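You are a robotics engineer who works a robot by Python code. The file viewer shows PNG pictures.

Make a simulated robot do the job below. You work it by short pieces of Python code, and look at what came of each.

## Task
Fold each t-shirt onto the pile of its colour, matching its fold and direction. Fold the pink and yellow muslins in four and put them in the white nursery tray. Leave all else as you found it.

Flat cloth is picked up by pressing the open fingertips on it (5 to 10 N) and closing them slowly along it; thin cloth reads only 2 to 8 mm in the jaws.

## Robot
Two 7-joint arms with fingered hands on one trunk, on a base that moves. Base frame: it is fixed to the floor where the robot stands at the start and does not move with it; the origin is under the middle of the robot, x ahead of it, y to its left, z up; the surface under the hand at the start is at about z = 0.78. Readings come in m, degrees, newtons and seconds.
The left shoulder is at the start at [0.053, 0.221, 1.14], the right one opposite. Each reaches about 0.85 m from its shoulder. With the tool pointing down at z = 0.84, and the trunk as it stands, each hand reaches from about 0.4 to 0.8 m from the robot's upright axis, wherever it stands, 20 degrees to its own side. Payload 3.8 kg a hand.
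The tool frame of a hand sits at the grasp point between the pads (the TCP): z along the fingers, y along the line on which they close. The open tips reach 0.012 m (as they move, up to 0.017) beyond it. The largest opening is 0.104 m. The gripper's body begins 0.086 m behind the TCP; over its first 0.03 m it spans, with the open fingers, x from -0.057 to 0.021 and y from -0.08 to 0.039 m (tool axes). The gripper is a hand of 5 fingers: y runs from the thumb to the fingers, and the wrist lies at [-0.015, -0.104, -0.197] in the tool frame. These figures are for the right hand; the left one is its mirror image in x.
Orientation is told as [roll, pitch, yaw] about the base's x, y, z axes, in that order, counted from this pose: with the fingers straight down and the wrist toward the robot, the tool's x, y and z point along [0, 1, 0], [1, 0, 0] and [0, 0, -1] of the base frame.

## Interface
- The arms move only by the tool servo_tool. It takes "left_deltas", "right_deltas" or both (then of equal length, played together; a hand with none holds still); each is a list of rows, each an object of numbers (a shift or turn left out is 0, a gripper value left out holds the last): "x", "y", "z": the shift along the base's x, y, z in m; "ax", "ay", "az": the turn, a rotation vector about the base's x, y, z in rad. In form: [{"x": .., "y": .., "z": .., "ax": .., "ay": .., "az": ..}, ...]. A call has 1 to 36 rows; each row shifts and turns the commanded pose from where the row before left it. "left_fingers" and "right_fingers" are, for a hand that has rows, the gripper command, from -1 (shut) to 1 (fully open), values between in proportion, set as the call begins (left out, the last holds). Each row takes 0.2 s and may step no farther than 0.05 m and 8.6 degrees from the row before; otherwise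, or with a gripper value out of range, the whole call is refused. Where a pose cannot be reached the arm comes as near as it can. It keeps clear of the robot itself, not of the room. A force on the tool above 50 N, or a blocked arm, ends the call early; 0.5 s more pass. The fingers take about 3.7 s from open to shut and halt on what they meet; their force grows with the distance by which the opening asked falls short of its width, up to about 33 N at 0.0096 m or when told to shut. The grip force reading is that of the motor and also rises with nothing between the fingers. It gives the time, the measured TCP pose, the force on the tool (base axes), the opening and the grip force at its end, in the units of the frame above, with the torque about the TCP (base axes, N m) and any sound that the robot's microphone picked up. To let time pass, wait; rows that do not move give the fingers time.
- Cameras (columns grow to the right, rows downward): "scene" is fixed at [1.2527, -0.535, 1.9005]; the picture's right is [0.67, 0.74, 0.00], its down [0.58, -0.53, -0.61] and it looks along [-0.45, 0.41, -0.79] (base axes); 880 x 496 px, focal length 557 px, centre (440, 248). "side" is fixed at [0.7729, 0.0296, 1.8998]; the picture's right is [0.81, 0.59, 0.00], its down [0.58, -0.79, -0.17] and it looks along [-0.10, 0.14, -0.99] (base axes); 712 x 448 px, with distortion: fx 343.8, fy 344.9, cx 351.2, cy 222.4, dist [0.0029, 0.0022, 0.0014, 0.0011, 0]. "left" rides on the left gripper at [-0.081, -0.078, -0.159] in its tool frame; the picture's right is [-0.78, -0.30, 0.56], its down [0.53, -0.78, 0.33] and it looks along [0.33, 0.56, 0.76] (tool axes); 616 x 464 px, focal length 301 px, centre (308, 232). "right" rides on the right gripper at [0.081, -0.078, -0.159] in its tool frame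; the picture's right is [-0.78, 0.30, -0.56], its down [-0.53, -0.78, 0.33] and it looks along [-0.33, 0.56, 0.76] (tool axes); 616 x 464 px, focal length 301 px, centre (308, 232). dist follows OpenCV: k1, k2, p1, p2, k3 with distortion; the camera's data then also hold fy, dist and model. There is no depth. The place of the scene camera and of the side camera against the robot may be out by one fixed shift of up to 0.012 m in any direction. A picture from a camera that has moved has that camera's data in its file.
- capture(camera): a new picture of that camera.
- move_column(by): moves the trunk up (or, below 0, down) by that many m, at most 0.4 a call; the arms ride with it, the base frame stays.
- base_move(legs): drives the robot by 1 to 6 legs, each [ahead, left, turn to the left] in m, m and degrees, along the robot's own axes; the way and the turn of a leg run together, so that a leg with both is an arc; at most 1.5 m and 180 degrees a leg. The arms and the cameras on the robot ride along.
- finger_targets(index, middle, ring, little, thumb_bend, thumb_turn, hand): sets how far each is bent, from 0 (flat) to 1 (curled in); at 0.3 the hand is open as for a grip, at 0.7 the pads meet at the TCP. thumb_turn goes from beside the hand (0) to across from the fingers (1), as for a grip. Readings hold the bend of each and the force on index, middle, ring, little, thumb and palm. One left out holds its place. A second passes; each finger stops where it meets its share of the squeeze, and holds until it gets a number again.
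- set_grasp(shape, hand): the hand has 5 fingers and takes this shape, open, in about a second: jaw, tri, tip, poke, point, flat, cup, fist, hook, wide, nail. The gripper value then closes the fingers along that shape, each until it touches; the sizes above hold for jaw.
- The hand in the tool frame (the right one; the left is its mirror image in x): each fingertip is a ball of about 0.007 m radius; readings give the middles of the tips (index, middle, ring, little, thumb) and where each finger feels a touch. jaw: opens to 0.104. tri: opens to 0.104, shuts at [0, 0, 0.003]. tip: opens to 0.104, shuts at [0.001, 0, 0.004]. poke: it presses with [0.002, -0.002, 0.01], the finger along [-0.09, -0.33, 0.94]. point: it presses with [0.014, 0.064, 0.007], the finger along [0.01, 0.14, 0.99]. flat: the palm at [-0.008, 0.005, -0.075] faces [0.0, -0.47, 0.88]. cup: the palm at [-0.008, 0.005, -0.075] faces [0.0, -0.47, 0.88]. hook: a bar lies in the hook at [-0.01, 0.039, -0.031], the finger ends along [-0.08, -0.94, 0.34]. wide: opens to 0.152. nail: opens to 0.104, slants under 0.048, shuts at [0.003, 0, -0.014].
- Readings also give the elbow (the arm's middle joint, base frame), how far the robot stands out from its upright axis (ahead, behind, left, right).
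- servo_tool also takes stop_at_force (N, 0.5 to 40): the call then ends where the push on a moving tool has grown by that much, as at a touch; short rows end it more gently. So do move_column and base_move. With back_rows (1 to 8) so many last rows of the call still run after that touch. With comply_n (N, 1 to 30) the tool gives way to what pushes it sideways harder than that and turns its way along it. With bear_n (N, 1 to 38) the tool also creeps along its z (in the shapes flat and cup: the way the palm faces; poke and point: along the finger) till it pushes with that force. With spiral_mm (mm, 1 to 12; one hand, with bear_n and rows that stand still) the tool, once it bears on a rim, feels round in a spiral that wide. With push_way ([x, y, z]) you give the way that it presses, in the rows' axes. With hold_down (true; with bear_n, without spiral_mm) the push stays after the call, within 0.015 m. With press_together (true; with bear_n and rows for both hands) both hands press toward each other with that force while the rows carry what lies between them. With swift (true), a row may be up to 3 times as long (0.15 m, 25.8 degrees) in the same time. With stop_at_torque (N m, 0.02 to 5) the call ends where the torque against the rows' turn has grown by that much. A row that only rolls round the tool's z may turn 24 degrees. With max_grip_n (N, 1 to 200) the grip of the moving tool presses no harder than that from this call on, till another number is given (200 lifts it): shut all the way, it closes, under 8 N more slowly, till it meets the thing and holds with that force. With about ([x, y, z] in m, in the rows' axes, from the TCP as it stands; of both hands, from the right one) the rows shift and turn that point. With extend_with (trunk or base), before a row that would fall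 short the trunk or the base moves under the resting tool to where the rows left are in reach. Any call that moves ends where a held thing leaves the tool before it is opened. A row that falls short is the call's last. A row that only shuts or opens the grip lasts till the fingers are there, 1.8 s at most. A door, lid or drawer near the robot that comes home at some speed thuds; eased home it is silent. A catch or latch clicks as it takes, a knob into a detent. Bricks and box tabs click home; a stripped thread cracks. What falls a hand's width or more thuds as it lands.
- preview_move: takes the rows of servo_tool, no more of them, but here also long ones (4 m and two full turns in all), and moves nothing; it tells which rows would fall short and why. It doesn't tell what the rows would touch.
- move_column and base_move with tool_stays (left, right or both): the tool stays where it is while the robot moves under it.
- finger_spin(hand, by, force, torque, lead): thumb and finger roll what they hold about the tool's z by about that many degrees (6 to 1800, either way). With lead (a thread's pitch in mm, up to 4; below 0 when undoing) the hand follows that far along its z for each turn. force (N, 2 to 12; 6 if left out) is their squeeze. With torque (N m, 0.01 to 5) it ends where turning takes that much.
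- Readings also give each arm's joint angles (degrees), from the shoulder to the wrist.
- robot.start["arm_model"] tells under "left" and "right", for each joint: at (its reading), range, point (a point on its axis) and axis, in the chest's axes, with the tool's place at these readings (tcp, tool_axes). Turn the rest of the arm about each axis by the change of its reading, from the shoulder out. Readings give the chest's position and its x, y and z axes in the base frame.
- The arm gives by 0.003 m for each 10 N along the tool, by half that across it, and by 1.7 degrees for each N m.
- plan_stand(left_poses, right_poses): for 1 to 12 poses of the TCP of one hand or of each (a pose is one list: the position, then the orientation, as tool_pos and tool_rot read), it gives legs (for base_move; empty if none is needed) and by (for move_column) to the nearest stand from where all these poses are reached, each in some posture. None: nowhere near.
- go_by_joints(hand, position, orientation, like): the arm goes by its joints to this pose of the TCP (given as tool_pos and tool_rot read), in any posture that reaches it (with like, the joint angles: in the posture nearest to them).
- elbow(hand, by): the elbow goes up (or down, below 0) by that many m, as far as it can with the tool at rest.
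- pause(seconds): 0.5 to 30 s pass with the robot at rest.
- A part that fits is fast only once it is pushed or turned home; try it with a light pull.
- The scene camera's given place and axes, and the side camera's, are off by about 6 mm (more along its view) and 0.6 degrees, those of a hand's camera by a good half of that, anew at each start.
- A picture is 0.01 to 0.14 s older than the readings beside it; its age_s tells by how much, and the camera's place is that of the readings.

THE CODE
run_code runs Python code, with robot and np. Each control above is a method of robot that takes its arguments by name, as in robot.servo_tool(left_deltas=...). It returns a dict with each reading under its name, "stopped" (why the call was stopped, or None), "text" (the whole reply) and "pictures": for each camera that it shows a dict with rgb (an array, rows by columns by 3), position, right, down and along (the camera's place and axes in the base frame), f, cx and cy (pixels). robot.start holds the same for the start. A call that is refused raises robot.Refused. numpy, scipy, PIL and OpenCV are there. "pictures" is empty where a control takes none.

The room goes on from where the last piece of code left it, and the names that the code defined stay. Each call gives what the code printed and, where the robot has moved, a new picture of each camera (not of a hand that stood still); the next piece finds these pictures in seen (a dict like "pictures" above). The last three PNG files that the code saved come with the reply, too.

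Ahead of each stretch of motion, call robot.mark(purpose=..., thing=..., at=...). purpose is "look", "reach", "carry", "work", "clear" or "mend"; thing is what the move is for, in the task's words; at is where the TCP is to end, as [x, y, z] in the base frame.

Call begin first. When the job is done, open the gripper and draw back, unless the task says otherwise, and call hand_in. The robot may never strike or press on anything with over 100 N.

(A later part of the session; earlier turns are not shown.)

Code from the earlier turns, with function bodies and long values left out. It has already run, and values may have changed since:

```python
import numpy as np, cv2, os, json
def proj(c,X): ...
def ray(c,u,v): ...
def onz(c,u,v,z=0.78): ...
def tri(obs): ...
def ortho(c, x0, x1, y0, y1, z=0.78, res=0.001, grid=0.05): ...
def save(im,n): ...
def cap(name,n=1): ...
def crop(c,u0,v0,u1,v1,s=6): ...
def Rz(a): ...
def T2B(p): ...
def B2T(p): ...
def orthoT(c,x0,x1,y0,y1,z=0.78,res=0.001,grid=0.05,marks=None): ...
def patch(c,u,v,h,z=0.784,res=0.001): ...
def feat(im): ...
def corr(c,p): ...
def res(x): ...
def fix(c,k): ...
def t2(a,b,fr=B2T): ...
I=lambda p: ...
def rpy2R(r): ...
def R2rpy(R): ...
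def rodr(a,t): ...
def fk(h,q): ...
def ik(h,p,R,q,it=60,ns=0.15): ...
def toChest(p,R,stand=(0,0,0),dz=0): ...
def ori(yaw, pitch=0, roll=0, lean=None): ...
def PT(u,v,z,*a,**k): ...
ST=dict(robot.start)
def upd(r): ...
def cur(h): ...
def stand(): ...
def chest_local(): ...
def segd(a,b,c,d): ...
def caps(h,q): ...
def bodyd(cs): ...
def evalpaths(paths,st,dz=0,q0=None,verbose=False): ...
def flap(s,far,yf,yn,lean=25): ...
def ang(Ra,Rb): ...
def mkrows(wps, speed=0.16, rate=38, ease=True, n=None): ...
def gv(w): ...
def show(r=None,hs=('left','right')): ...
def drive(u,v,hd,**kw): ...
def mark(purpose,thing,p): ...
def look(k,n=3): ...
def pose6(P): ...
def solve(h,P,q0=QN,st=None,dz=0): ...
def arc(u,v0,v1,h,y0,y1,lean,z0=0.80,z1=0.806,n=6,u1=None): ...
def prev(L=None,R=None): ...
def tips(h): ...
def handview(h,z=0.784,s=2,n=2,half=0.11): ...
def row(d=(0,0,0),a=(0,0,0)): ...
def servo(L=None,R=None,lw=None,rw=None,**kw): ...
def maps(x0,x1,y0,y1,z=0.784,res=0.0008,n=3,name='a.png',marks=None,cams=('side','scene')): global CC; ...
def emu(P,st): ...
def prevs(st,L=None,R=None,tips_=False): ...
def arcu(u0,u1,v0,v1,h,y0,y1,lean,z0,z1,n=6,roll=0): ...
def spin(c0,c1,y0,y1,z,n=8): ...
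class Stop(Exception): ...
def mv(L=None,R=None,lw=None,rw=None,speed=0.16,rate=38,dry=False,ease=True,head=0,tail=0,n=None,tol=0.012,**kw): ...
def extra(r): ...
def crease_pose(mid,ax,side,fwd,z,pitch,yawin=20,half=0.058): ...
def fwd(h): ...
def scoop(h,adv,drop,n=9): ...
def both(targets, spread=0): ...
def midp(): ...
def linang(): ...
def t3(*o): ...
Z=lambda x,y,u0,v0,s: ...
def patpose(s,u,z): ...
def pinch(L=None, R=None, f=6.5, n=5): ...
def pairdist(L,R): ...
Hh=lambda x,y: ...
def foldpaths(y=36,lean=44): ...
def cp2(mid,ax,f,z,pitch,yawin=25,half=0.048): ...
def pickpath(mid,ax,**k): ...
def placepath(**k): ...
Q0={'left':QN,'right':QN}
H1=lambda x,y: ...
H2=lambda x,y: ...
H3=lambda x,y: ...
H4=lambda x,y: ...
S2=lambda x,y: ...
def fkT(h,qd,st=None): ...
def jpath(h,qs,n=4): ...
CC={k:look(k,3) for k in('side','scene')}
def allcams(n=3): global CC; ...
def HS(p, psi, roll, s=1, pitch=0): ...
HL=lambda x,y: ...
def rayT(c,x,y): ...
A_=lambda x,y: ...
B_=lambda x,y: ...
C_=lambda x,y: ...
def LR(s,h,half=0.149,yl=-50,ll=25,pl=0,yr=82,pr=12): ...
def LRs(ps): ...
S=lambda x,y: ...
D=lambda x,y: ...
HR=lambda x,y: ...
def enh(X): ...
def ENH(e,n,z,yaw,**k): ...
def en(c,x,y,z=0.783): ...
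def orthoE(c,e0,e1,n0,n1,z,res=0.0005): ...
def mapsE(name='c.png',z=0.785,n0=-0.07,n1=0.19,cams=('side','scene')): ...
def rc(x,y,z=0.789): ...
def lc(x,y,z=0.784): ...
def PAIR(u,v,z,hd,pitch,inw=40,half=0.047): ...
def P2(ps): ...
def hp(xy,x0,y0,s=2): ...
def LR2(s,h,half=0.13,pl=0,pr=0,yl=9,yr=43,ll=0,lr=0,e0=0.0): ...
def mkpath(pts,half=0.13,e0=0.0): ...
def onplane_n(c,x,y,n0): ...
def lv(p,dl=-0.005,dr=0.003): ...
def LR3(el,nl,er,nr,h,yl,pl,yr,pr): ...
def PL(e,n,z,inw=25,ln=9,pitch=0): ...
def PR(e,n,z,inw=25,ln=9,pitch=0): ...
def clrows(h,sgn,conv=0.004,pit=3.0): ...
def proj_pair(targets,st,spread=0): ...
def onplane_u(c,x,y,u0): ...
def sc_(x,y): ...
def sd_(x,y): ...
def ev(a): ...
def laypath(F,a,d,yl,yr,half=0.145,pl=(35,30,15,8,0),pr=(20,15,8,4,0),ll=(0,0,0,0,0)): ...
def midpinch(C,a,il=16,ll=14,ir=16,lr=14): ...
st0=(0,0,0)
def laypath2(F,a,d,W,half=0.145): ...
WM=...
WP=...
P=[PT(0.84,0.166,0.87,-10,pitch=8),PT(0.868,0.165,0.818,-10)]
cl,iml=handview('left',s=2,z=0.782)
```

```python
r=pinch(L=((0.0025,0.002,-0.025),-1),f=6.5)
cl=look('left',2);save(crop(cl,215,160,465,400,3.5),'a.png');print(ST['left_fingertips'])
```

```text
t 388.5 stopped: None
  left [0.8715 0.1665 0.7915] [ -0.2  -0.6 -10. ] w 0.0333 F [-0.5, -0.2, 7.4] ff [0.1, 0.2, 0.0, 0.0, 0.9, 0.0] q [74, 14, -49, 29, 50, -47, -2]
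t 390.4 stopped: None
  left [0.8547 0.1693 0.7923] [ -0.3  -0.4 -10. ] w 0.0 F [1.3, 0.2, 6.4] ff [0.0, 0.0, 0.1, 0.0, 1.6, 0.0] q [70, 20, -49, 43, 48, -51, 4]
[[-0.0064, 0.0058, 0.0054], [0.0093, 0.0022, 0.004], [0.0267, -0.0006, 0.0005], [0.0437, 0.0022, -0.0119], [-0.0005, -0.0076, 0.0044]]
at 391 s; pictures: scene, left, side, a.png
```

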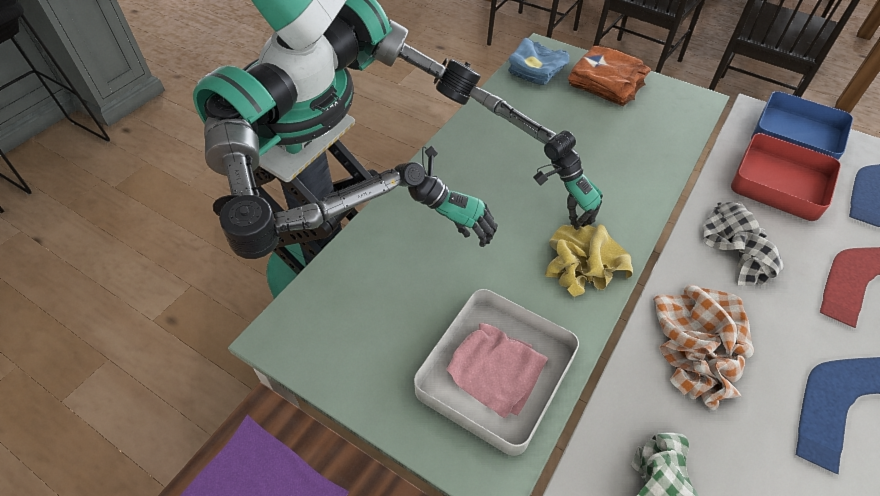

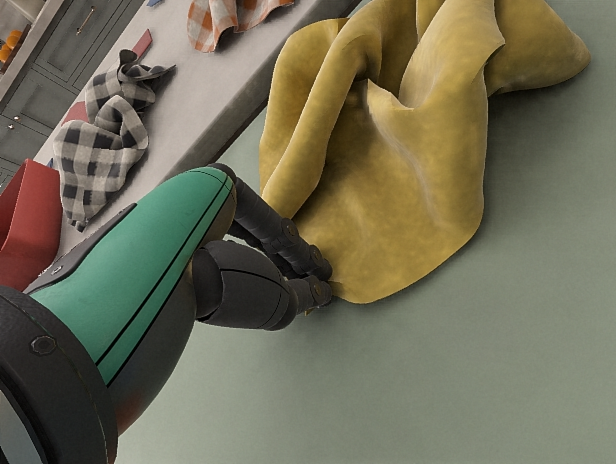

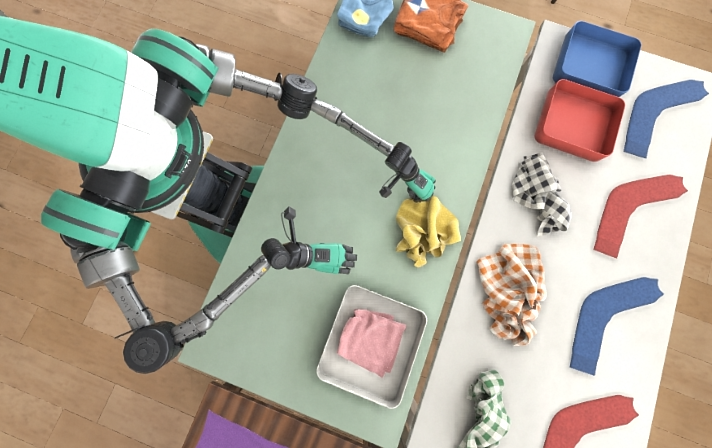

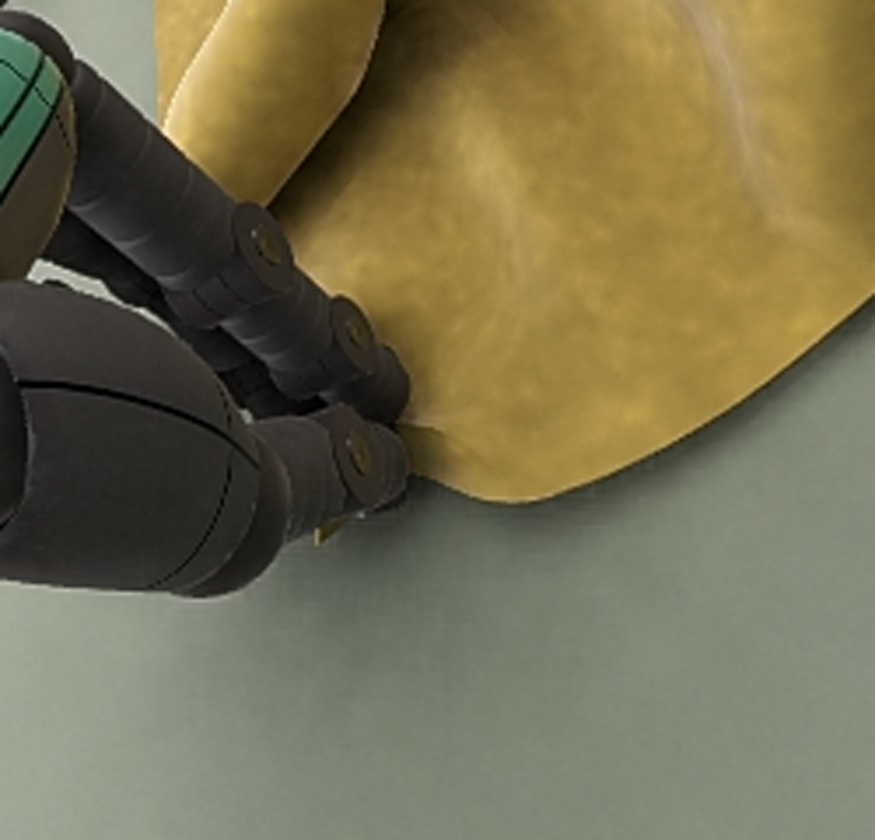

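```python
show()
L=[PT(0.853,0.168,0.812,-10,pitch=1),PT(0.84,0.155,0.90,-10,pitch=10)]
R=[PT(0.695,-0.112,0.94,19,pitch=13),PT(0.66,-0.16,0.96,12,pitch=10,lean=(0,-1,15))]
print(evalpaths({'left':L,'right':R},stand()))
mark('work','yellow muslin',(np.array([0.68,0.05,1.27]),))
mv(L=L,R=R,speed=0.11)
cl=look('left',2);save(crop(cl,215,130,565,400,3),'a.png')
```

```text
left [0.8547 0.1693 0.7923] [ -0.3  -0.4 -10. ] w 0.0 F [1.3, 0.2, 6.4] ff [0.0, 0.0, 0.1, 0.0, 1.6, 0.0] q [70, 20, -49, 43, 48, -51, 4]
  right [ 0.7007 -0.1036  0.9353] [  0.3 -14.2  19.9] w 0.0286 F [0.0, -0.1, 0.2] ff [0.0, 0.1, 0.0, 0.0, 0.1, 0.0] q [90, 45, -86, 110, 42, -56, 58]
{'mg': 23, 'er': np.float64(0.0), 'body': np.float64(0.243), 'arms': np.float64(0.173), 'elb': np.float64(1.02)}
t 392.6 stopped: None
  left [0.8387 0.1561 0.8958] [  0.2  -9.7 -10. ] w 0.0 F [-0.2, 0.2, 0.1] ff [0.0, 0.1, 0.0, 0.0, 0.0, 0.0] q [66, 32, -46, 72, 42, -58, 18]
  right [ 0.6604 -0.1599  0.9599] [ 15.  -12.7   8.9] w 0.0286 F [0.1, 0.2, 0.3] ff [0.0, 0.0, 0.1, 0.0, 0.0, 0.1] q [86, 62, -80, 122, 50, -51, 65]
at 393 s; pictures: scene, right, left, side, a.png
```

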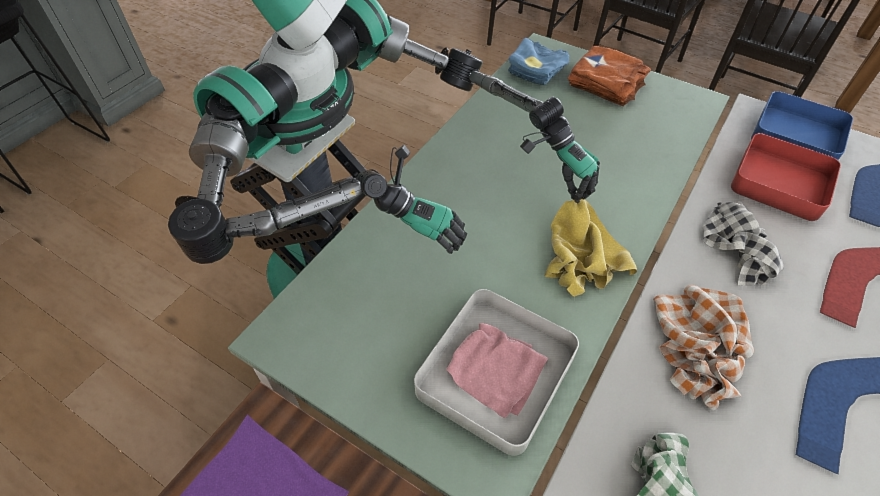

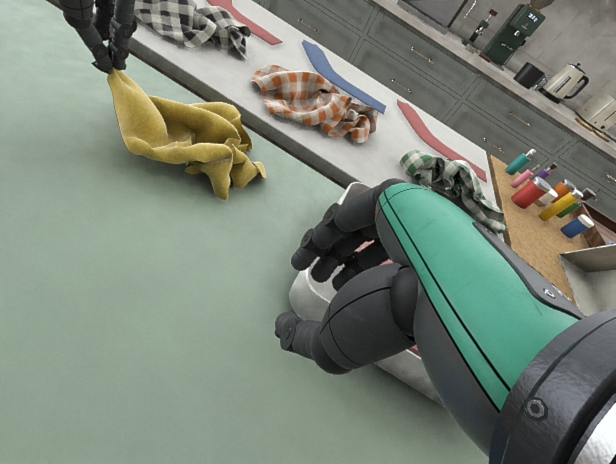

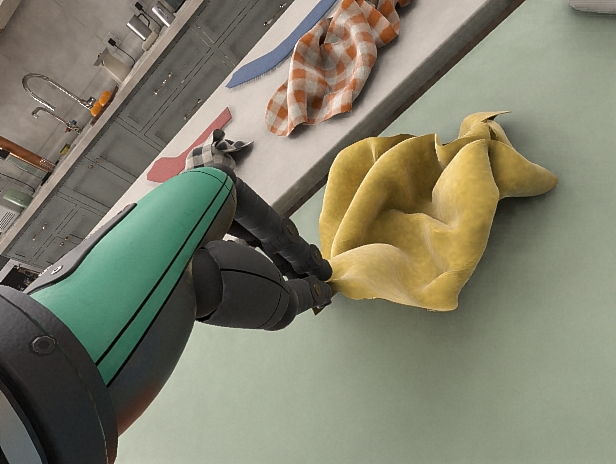

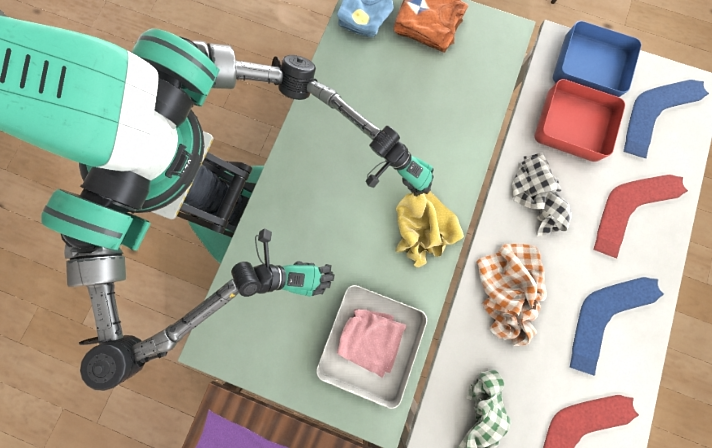

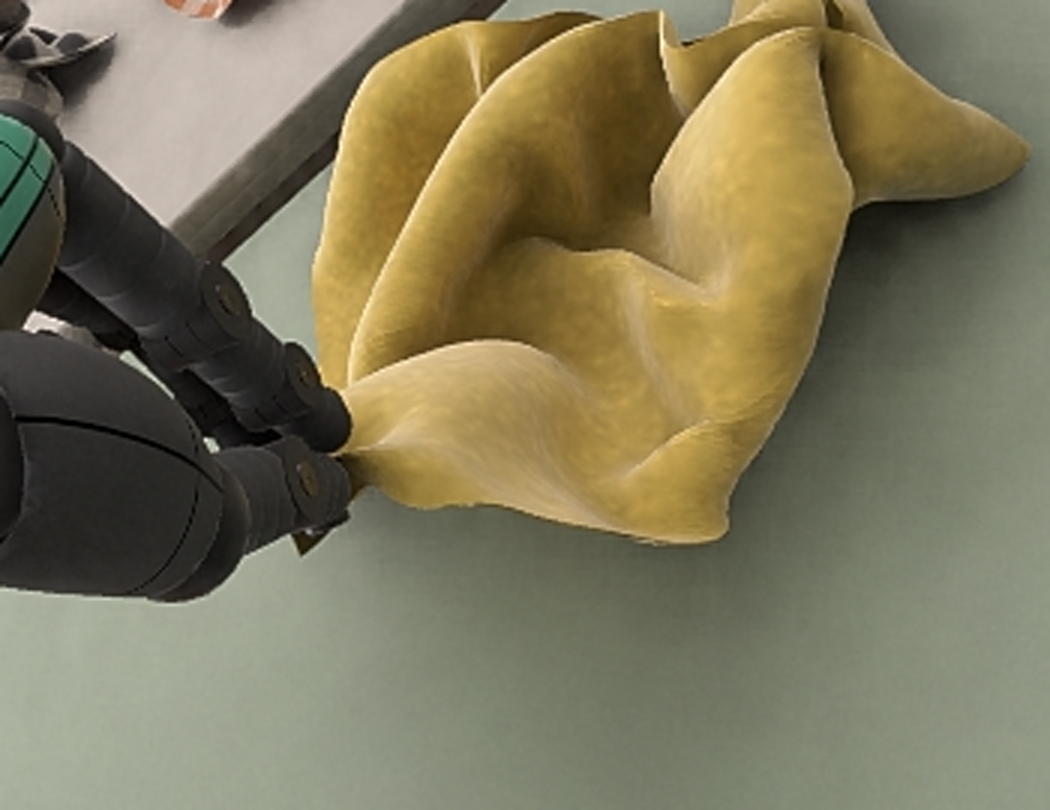

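```python
L=[PT(0.82,0.11,1.07,-10,pitch=30),PT(0.76,0.06,1.21,-10,pitch=46),PT(0.715,0.04,1.265,-10,pitch=52)]
R=[HS((0.66,-0.165,0.965),2,30,s=-1),HS((0.665,-0.16,0.965),-4,45,s=-1),HS((0.67,-0.15,0.965),-6,55,s=-1)]
print(evalpaths({'left':L,'right':R},stand(),verbose=True))
if mv(L=L,R=R,speed=0.15,dry=True):
    mv(L=L,R=R,speed=0.15,rw=0.055,tail=3)
    allcams(3)
    save(np.hstack([cv2.resize(CC[k]['rgb'],None,fx=1.5,fy=1.5) for k in('left','right')]),'a.png');save(np.hstack([crop(CC['scene'],440,40,620,270,4),cv2.resize(crop(CC['side'],310,150,450,290,6),(920,920))]),'b.png')
```

```text
left [0.82 0.11 1.07] [ 70.  37. -43.  95.  32. -60.  33.] 0.0
left [0.76 0.06 1.21] [ 77.  35. -41. 110.  23. -68.  43.] 0.0
left [0.715 0.04  1.265] [ 81.  34. -40. 117.  20. -74.  46.] 0.0
right [ 0.66  -0.165  0.965] [ 82.  63. -73. 115.  70. -51.  63.] 0.0
right [ 0.665 -0.16   0.965] [ 75.  67. -71. 116.  69. -37.  73.] 0.0
right [ 0.67  -0.15   0.965] [ 69.  67. -69. 115.  68. -26.  78.] 0.0
{'mg': 27, 'er': np.float64(0.0), 'body': np.float64(0.175), 'arms': np.float64(0.197), 'elb': np.float64(1.04)}
rows 16 every row is in reach
t 396.8 stopped: None
  left [0.7162 0.0397 1.2658] [  0.3 -52.  -10.2] w 0.0 F [-0.2, 1.0, -0.9] ff [0.0, 0.0, 0.0, 0.0, 0.1, 0.0] q [79, 32, -38, 117, 19, -75, 43]
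  right [ 0.6702 -0.1507  0.9649] [55.1  0.  -5.7] w 0.0535 F [0.1, 0.0, 0.0] ff [0.0, 0.0, 0.1, 0.0, 0.0, 0.1] q [75, 68, -76, 115, 69, -24, 78]
at 397 s; pictures: scene, right, left, side, a.png, b.png
```

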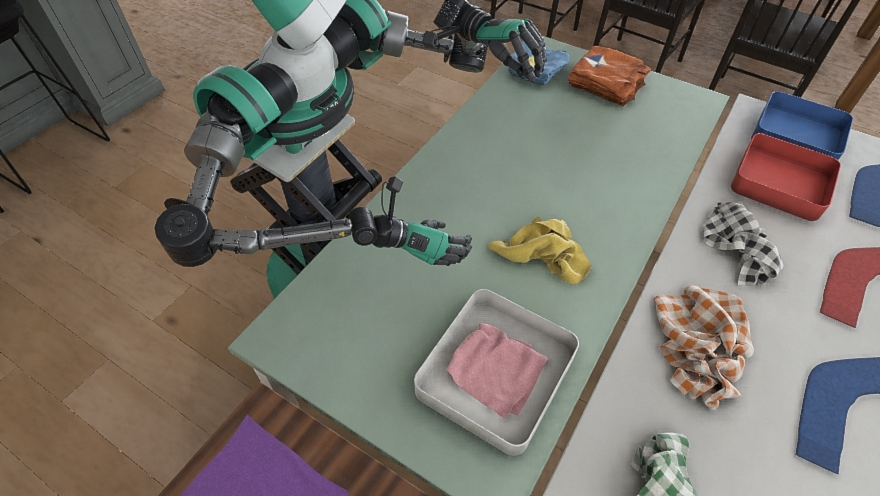

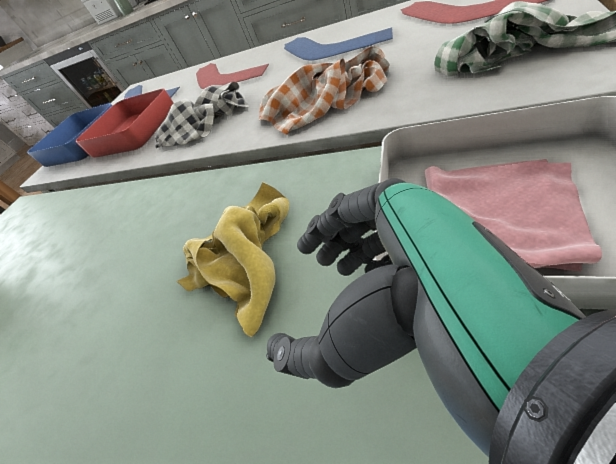

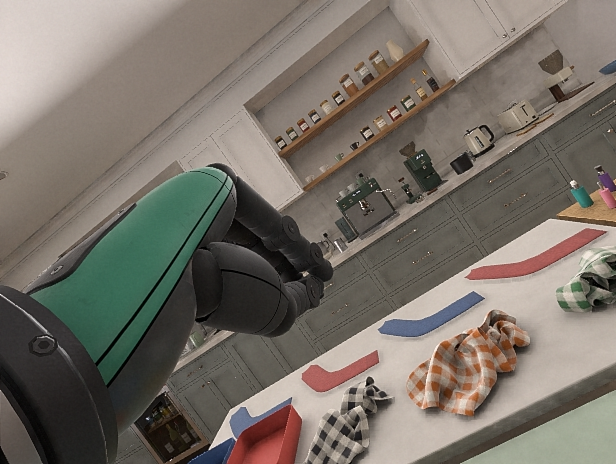

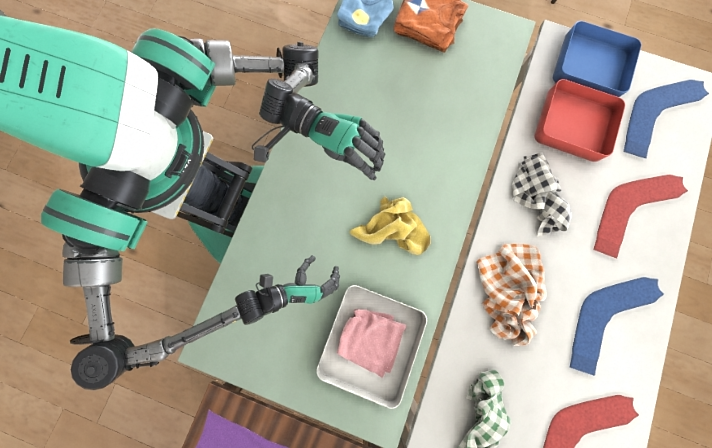

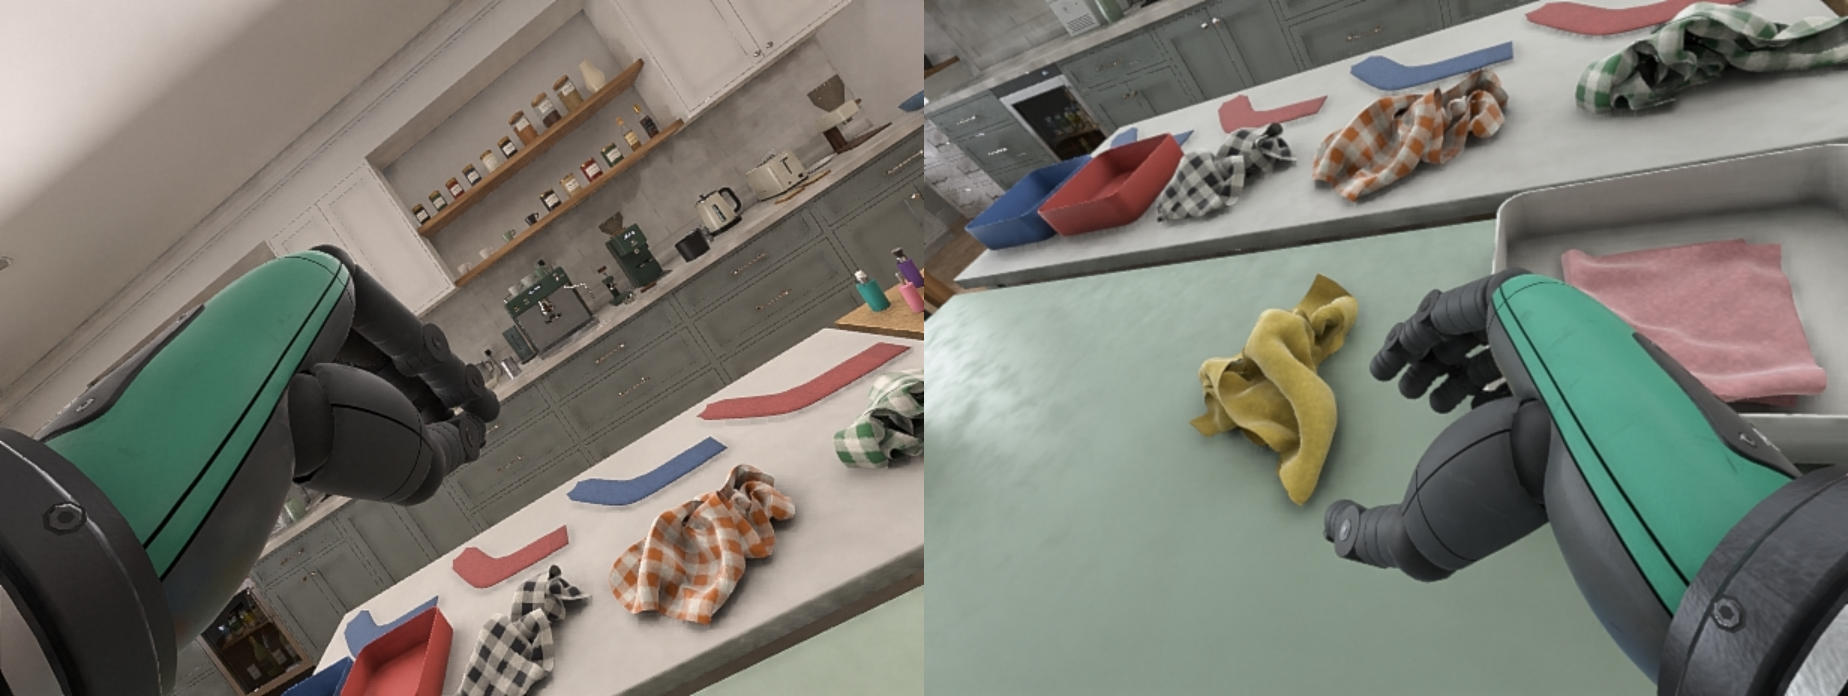

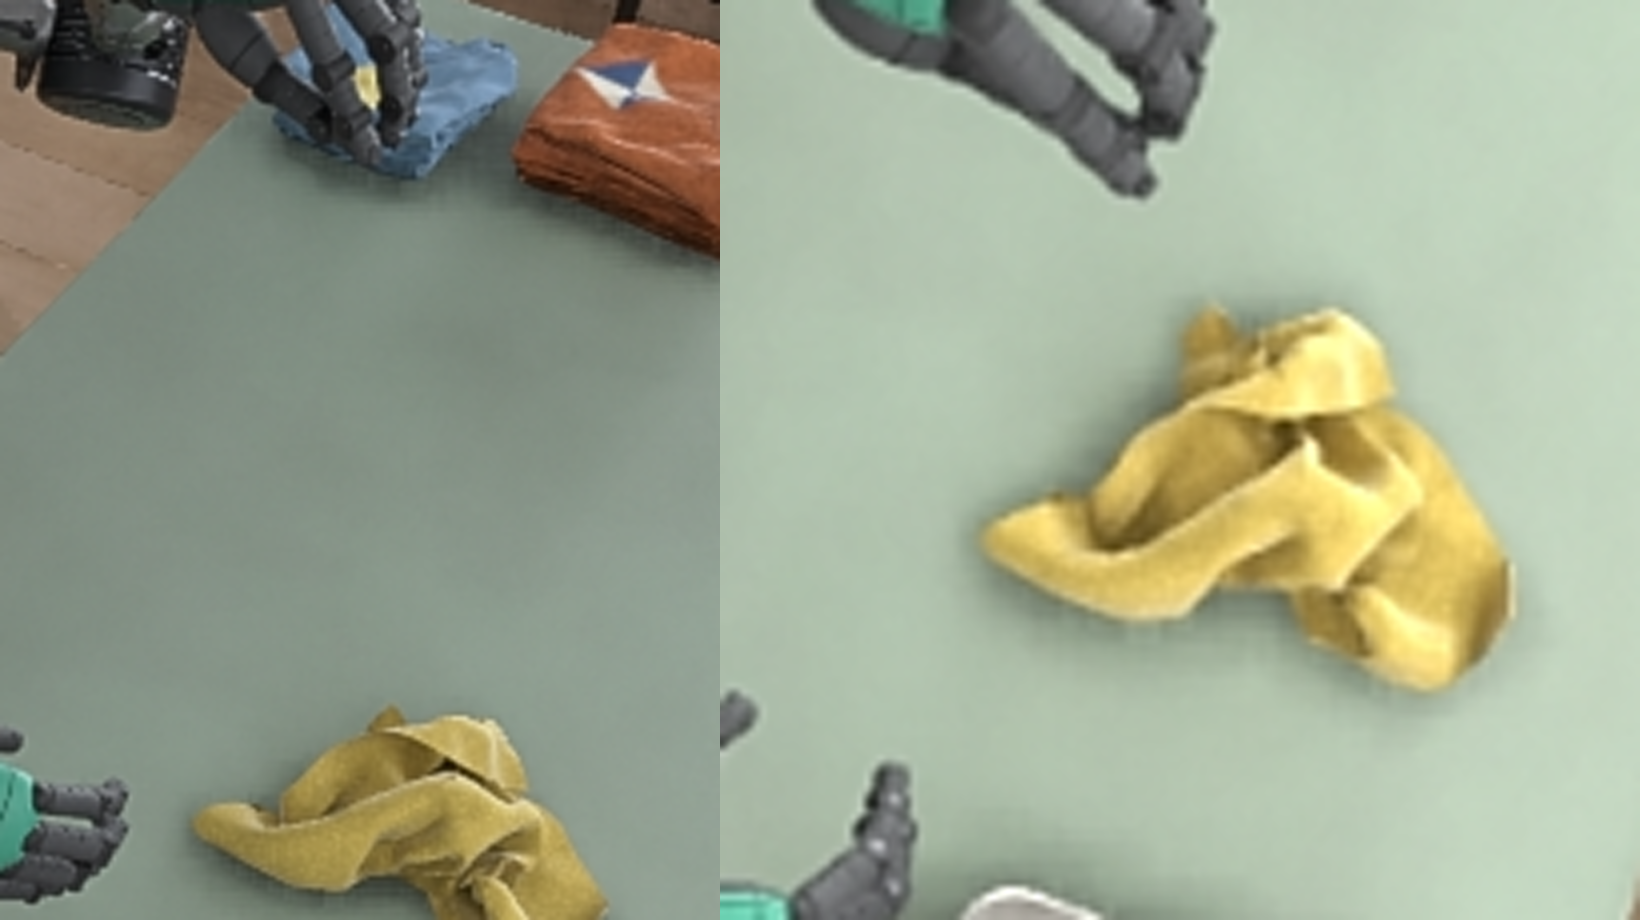

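```python
allcams(5)
save(crop(CC['right'],165,170,305,345,6),'a.png')
save(np.hstack([crop(CC['scene'],480,205,600,295,8),crop(CC['side'],345,182,440,272,8)]),'b.png')
save(np.hstack([orthoT(CC[k],0.68,1.0,-0.10,0.18,z=0.782,res=0.0004) for k in('side','scene')]),'c.png')
```

```text
at 397 s; pictures: a.png, b.png, c.png
```

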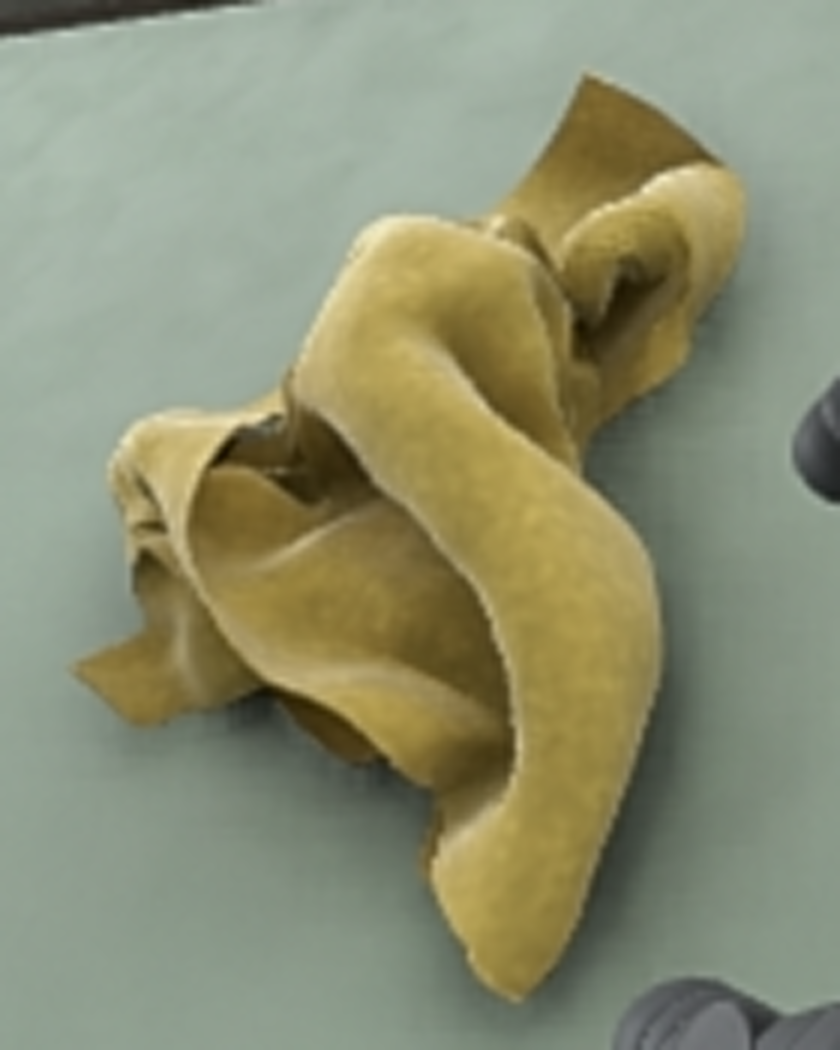

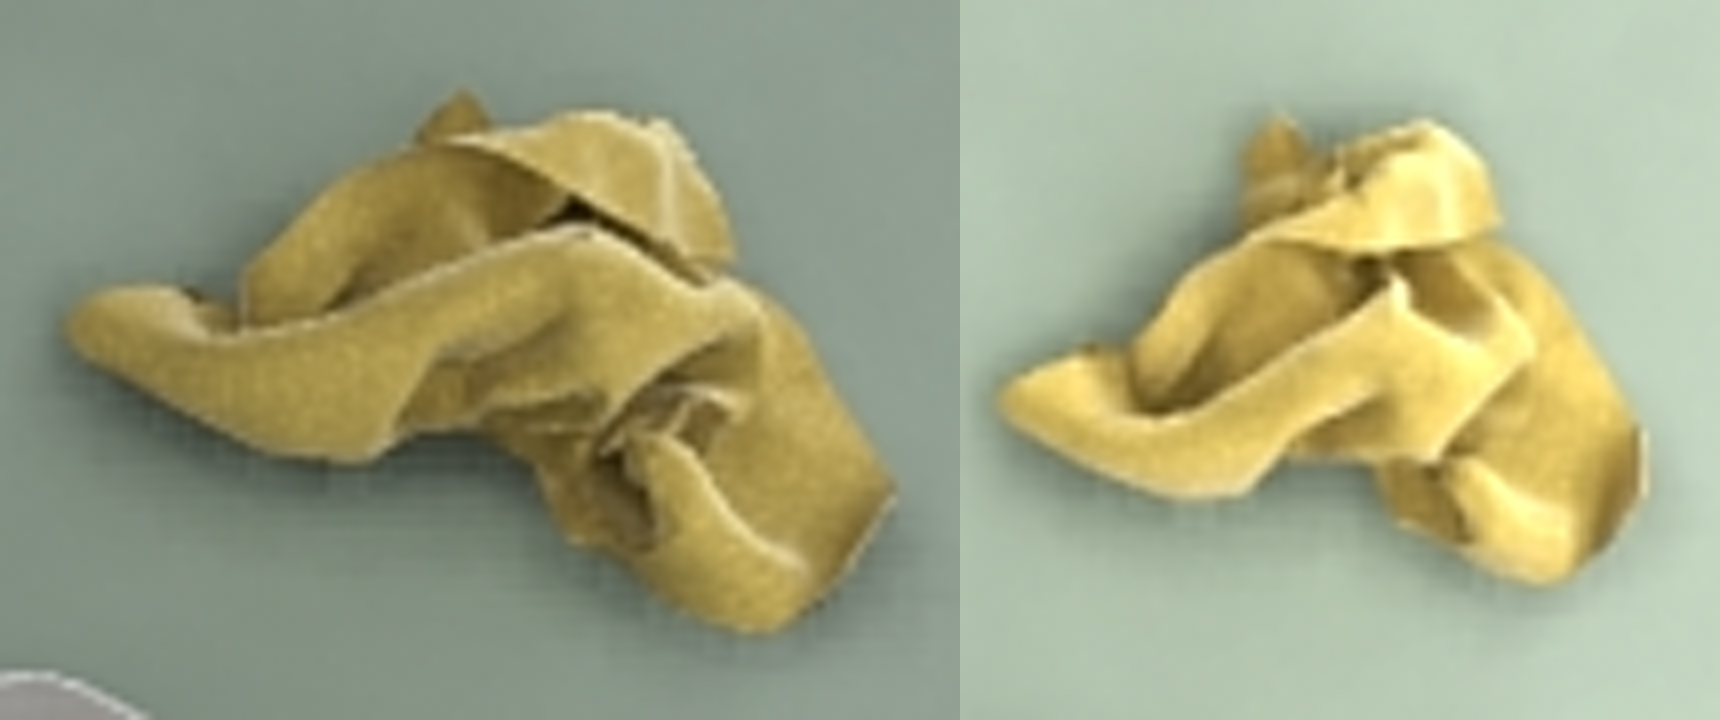

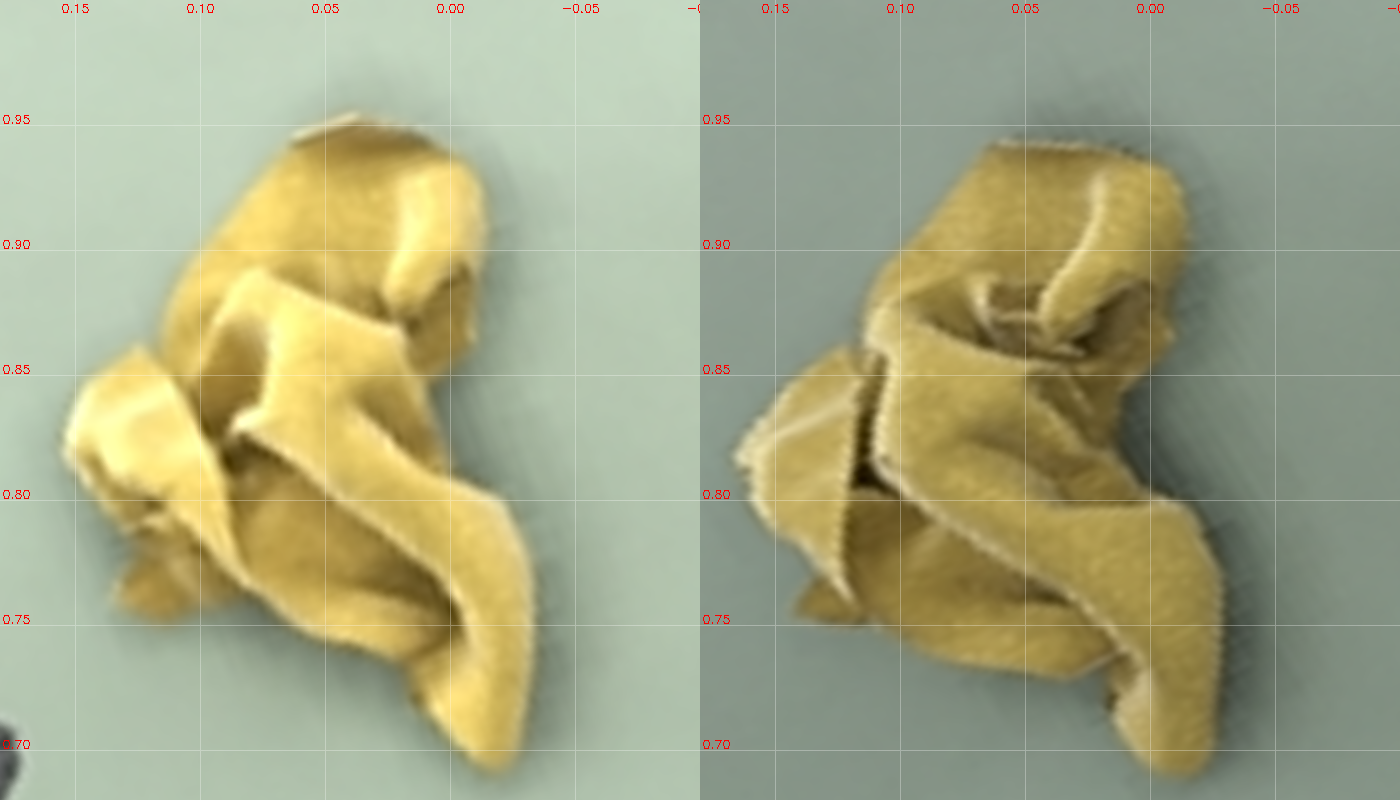

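```python
def rc_(x,y): return (CC['right'],165+(x+.5)/6-.5,170+(y+.5)/6-.5)
def sc_(x,y): return (CC['scene'],480+(x+.5)/8-.5,205+(y+.5)/8-.5)
def sd_(x,y): return (CC['side'],345+(x-960+.5)/8-.5,182+(y+.5)/8-.5)
print('a tip');t3(rc_(70,668),sc_(462,88),sd_(1278,110));t3(sc_(462,88),sd_(1278,110))
print('a side1');t3(rc_(140,726),sc_(415,138),sd_(1240,160))
print('a side2');t3(rc_(147,628),sd_(1308,150))
print('b tip');t3(rc_(587,72),sc_(897,487),sd_(1645,428));t3(sc_(897,487),sd_(1645,428))
print('left lump');t3(rc_(115,460),sc_(660,120),sd_(1430,120))
print('hump');t3(sc_(590,228),sd_(1395,278))
print('near tip');t3(rc_(517,1000),sc_(62,325),sd_(995,402))
```

```text
a tip
[0.759 0.128 0.807] [[2.8, 1.3], [0.7, -2.0], [0.1, 0.4]]
[0.758 0.133 0.794] [[0.3, 0.0], [-0.2, 0.0]]
a side1
[0.751 0.108 0.796] [[3.7, 0.2], [-0.0, -1.7], [0.2, -0.2]]
a side2
[0.775 0.119 0.804] [[0.3, -0.2], [-0.1, -0.1]]
b tip
[0.946 0.044 0.82 ] [[-2.3, 4.7], [1.4, -3.3], [0.9, 4.1]]
[0.944 0.063 0.785] [[0.5, -0.0], [-0.4, 0.1]]
left lump
[0.82  0.145 0.813] [[2.4, 1.5], [0.2, -2.2], [0.5, 0.6]]
hump
[0.825 0.077 0.821] [[0.3, 0.0], [-0.2, 0.0]]
near tip
[ 0.693 -0.022  0.795] [[3.6, 1.0], [0.5, -1.5], [0.2, -0.2]]
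at 397 s; pictures: none, as the robot has not moved
```

```python
YA=-62
tipa=np.array([0.758,0.131,0.797])
pre=tipa-0.04*ev(YA);
L=[PT(0.70,0.13,1.08,-30,pitch=44),PT(0.715,0.185,0.90,-55,pitch=37),PT(pre[0],pre[1],0.832,YA,pitch=33)]
G=PT(*(tipa+0.018*ev(YA))[:2],0.797,YA,pitch=30)
print(evalpaths({'left':L+[G]},stand(),verbose=True))
mark('mend','yellow muslin',G)
mv(L=L,lw=0.042,speed=0.2)
allcams(3)
cl,iml=handview('left',s=3,z=0.782);save(iml[400:1392,500:1700],'a.png');save(crop(CC['right'],110,190,270,345,6),'b.png');print(tips('left').round(3))
```

```text
left [0.7  0.13 1.08] [ 45.  66. -28. 121.  54. -30.  24.] 0.0
left [0.715 0.185 0.9  ] [ 37.  54. -27.  86. 122. -47. -69.] 0.0
left [0.739 0.166 0.832] [ 44.  40. -29.  66. 115. -59. -78.] 0.0
left [0.766 0.115 0.797] [ 49.  29. -32.  57. 106. -57. -79.] 0.0
{'mg': 23, 'er': np.float64(0.0), 'body': np.float64(0.244), 'arms': 9, 'elb': np.float64(0.96)}
t 399.8 stopped: None
  left [0.7384 0.1658 0.8315] [ -0.2 -33.  -61.9] w 0.0412 F [0.0, -0.6, -0.7] ff [0.1, 0.0, 0.0, 0.0, 0.0, 0.1] q [46, 41, -33, 66, 118, -58, -79]
[[0.745 0.14  0.844]
 [0.76  0.148 0.844]
 [0.774 0.157 0.848]
 [0.784 0.17  0.858]
 [0.728 0.185 0.813]]
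at 400 s; pictures: scene, left, side, a.png, b.png
```

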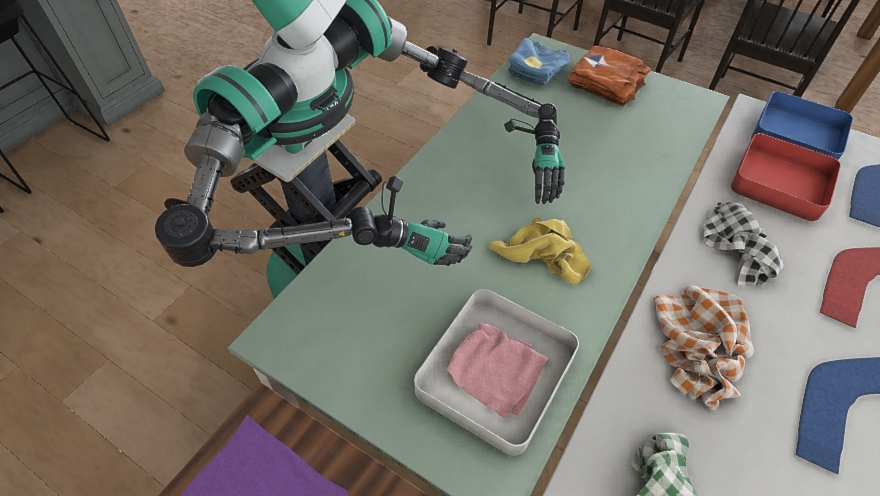

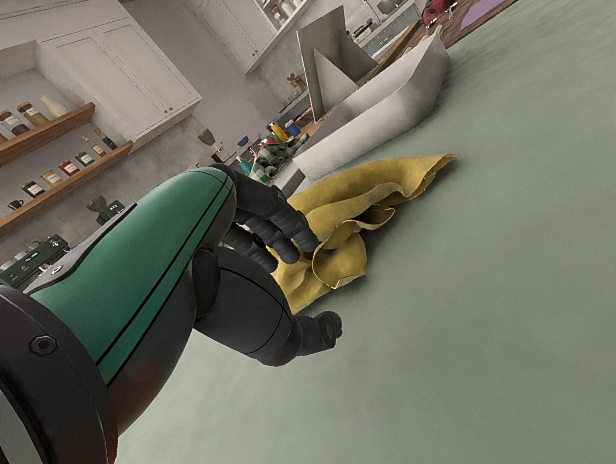

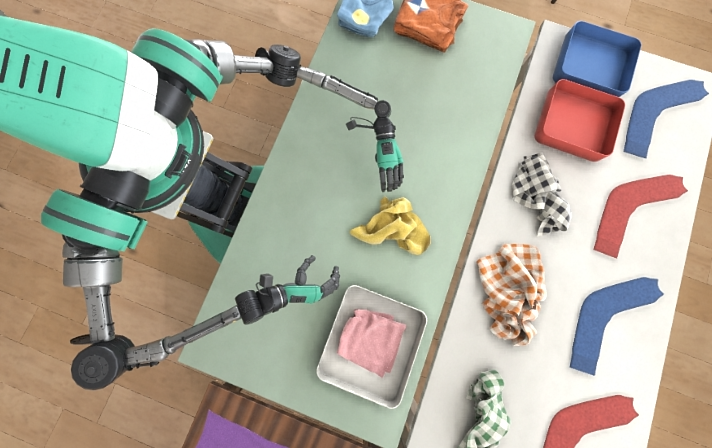

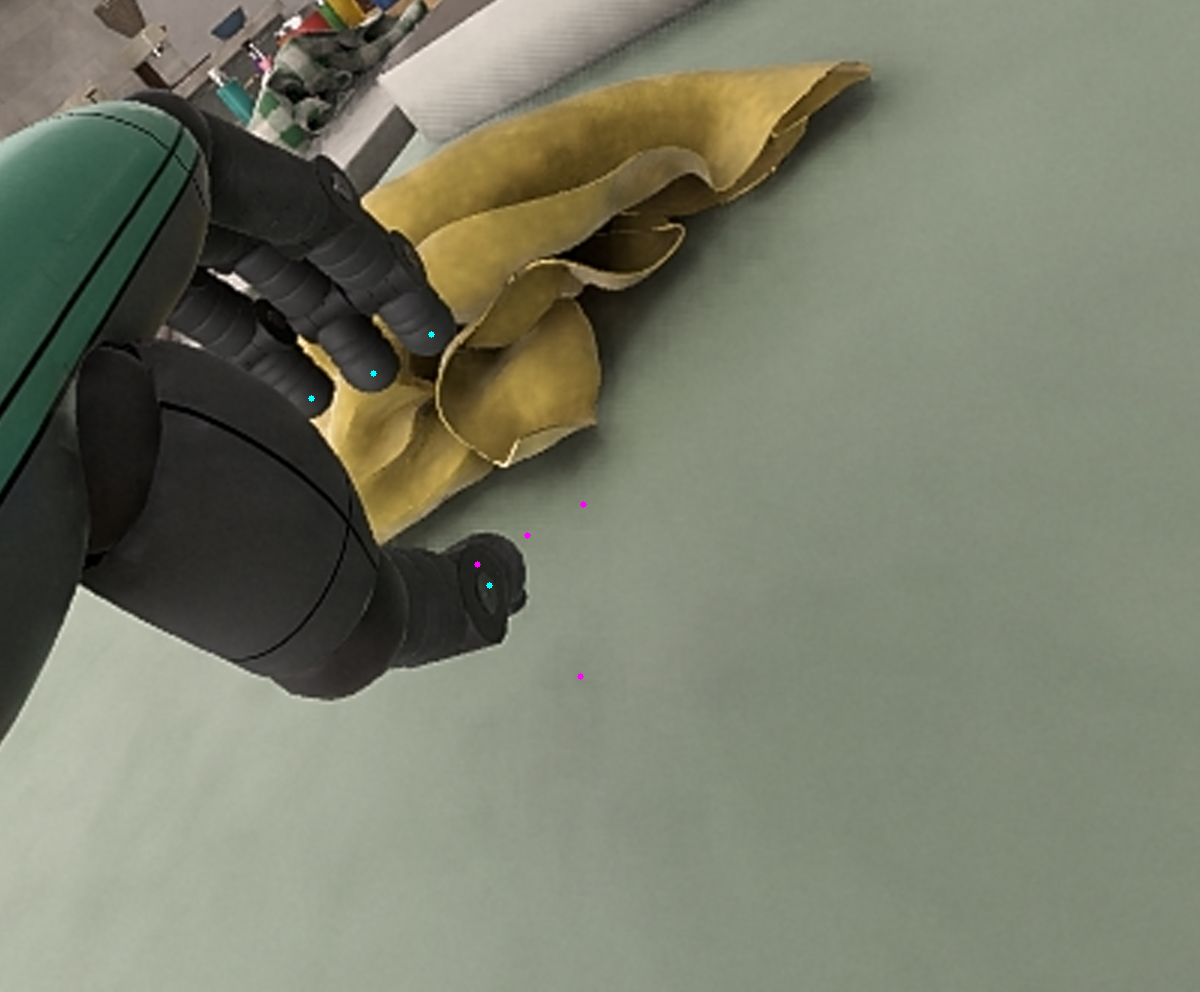

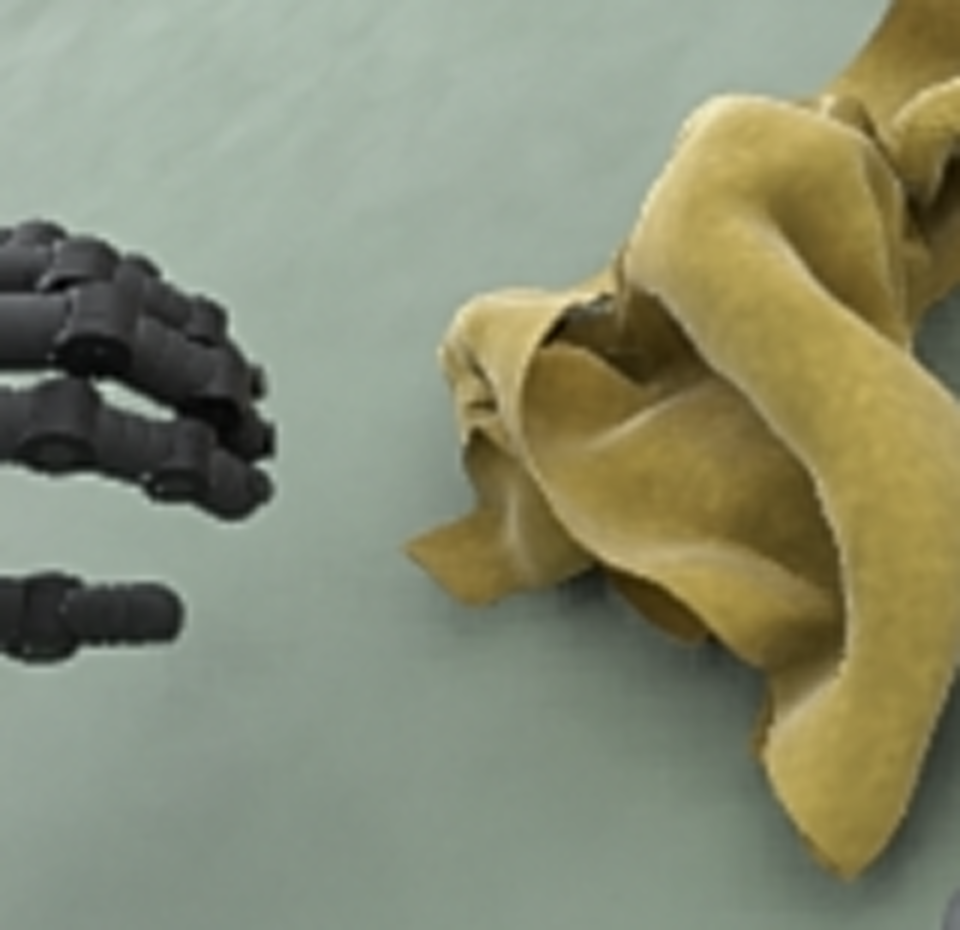

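```python
def lc_(x,y): return (cl,*hp((x,y),500,400,3))
def rc_(x,y): return (CC['right'],110+(x+.5)/6-.5,190+(y+.5)/6-.5)
def sd_(x,y): return (CC['side'],345+(x-960+.5)/8-.5,182+(y+.5)/8-.5)
print('tip');t3(lc_(520,440),sd_(1278,110));t3(lc_(520,440),rc_(403,550))
print('near edge');t3(lc_(597,422),sd_(1240,160));t3(lc_(597,422),rc_(478,604))
print('far edge');t3(lc_(503,466),sd_(1308,150));t3(lc_(503,466),rc_(475,512))
print('loop');t3(lc_(440,380),rc_(463,450));t3(lc_(575,298),rc_(590,565))
save(crop(cl,295,200,405,310,9),'a.png');save(crop(CC['side'],372,185,412,220,22),'b.png')
```

```text
tip
[0.758 0.131 0.799] [[-0.6, 0.4], [-0.1, 0.1]]
[0.758 0.134 0.803] [[-5.2, -0.8], [0.7, 2.5]]
near edge
[0.752 0.111 0.782] [[0.6, -0.3], [0.2, -0.0]]
[0.751 0.117 0.789] [[-5.6, -0.7], [0.6, 2.9]]
far edge
[0.777 0.125 0.785] [[1.3, -0.7], [0.4, -0.1]]
[0.776 0.13  0.791] [[-5.2, -0.9], [0.8, 2.6]]
loop
[0.783 0.12  0.816] [[-2.2, -0.4], [0.4, 1.1]]
[0.76  0.078 0.802] [[-0.8, -0.1], [0.1, 0.5]]
at 400 s; pictures: a.png, b.png
```

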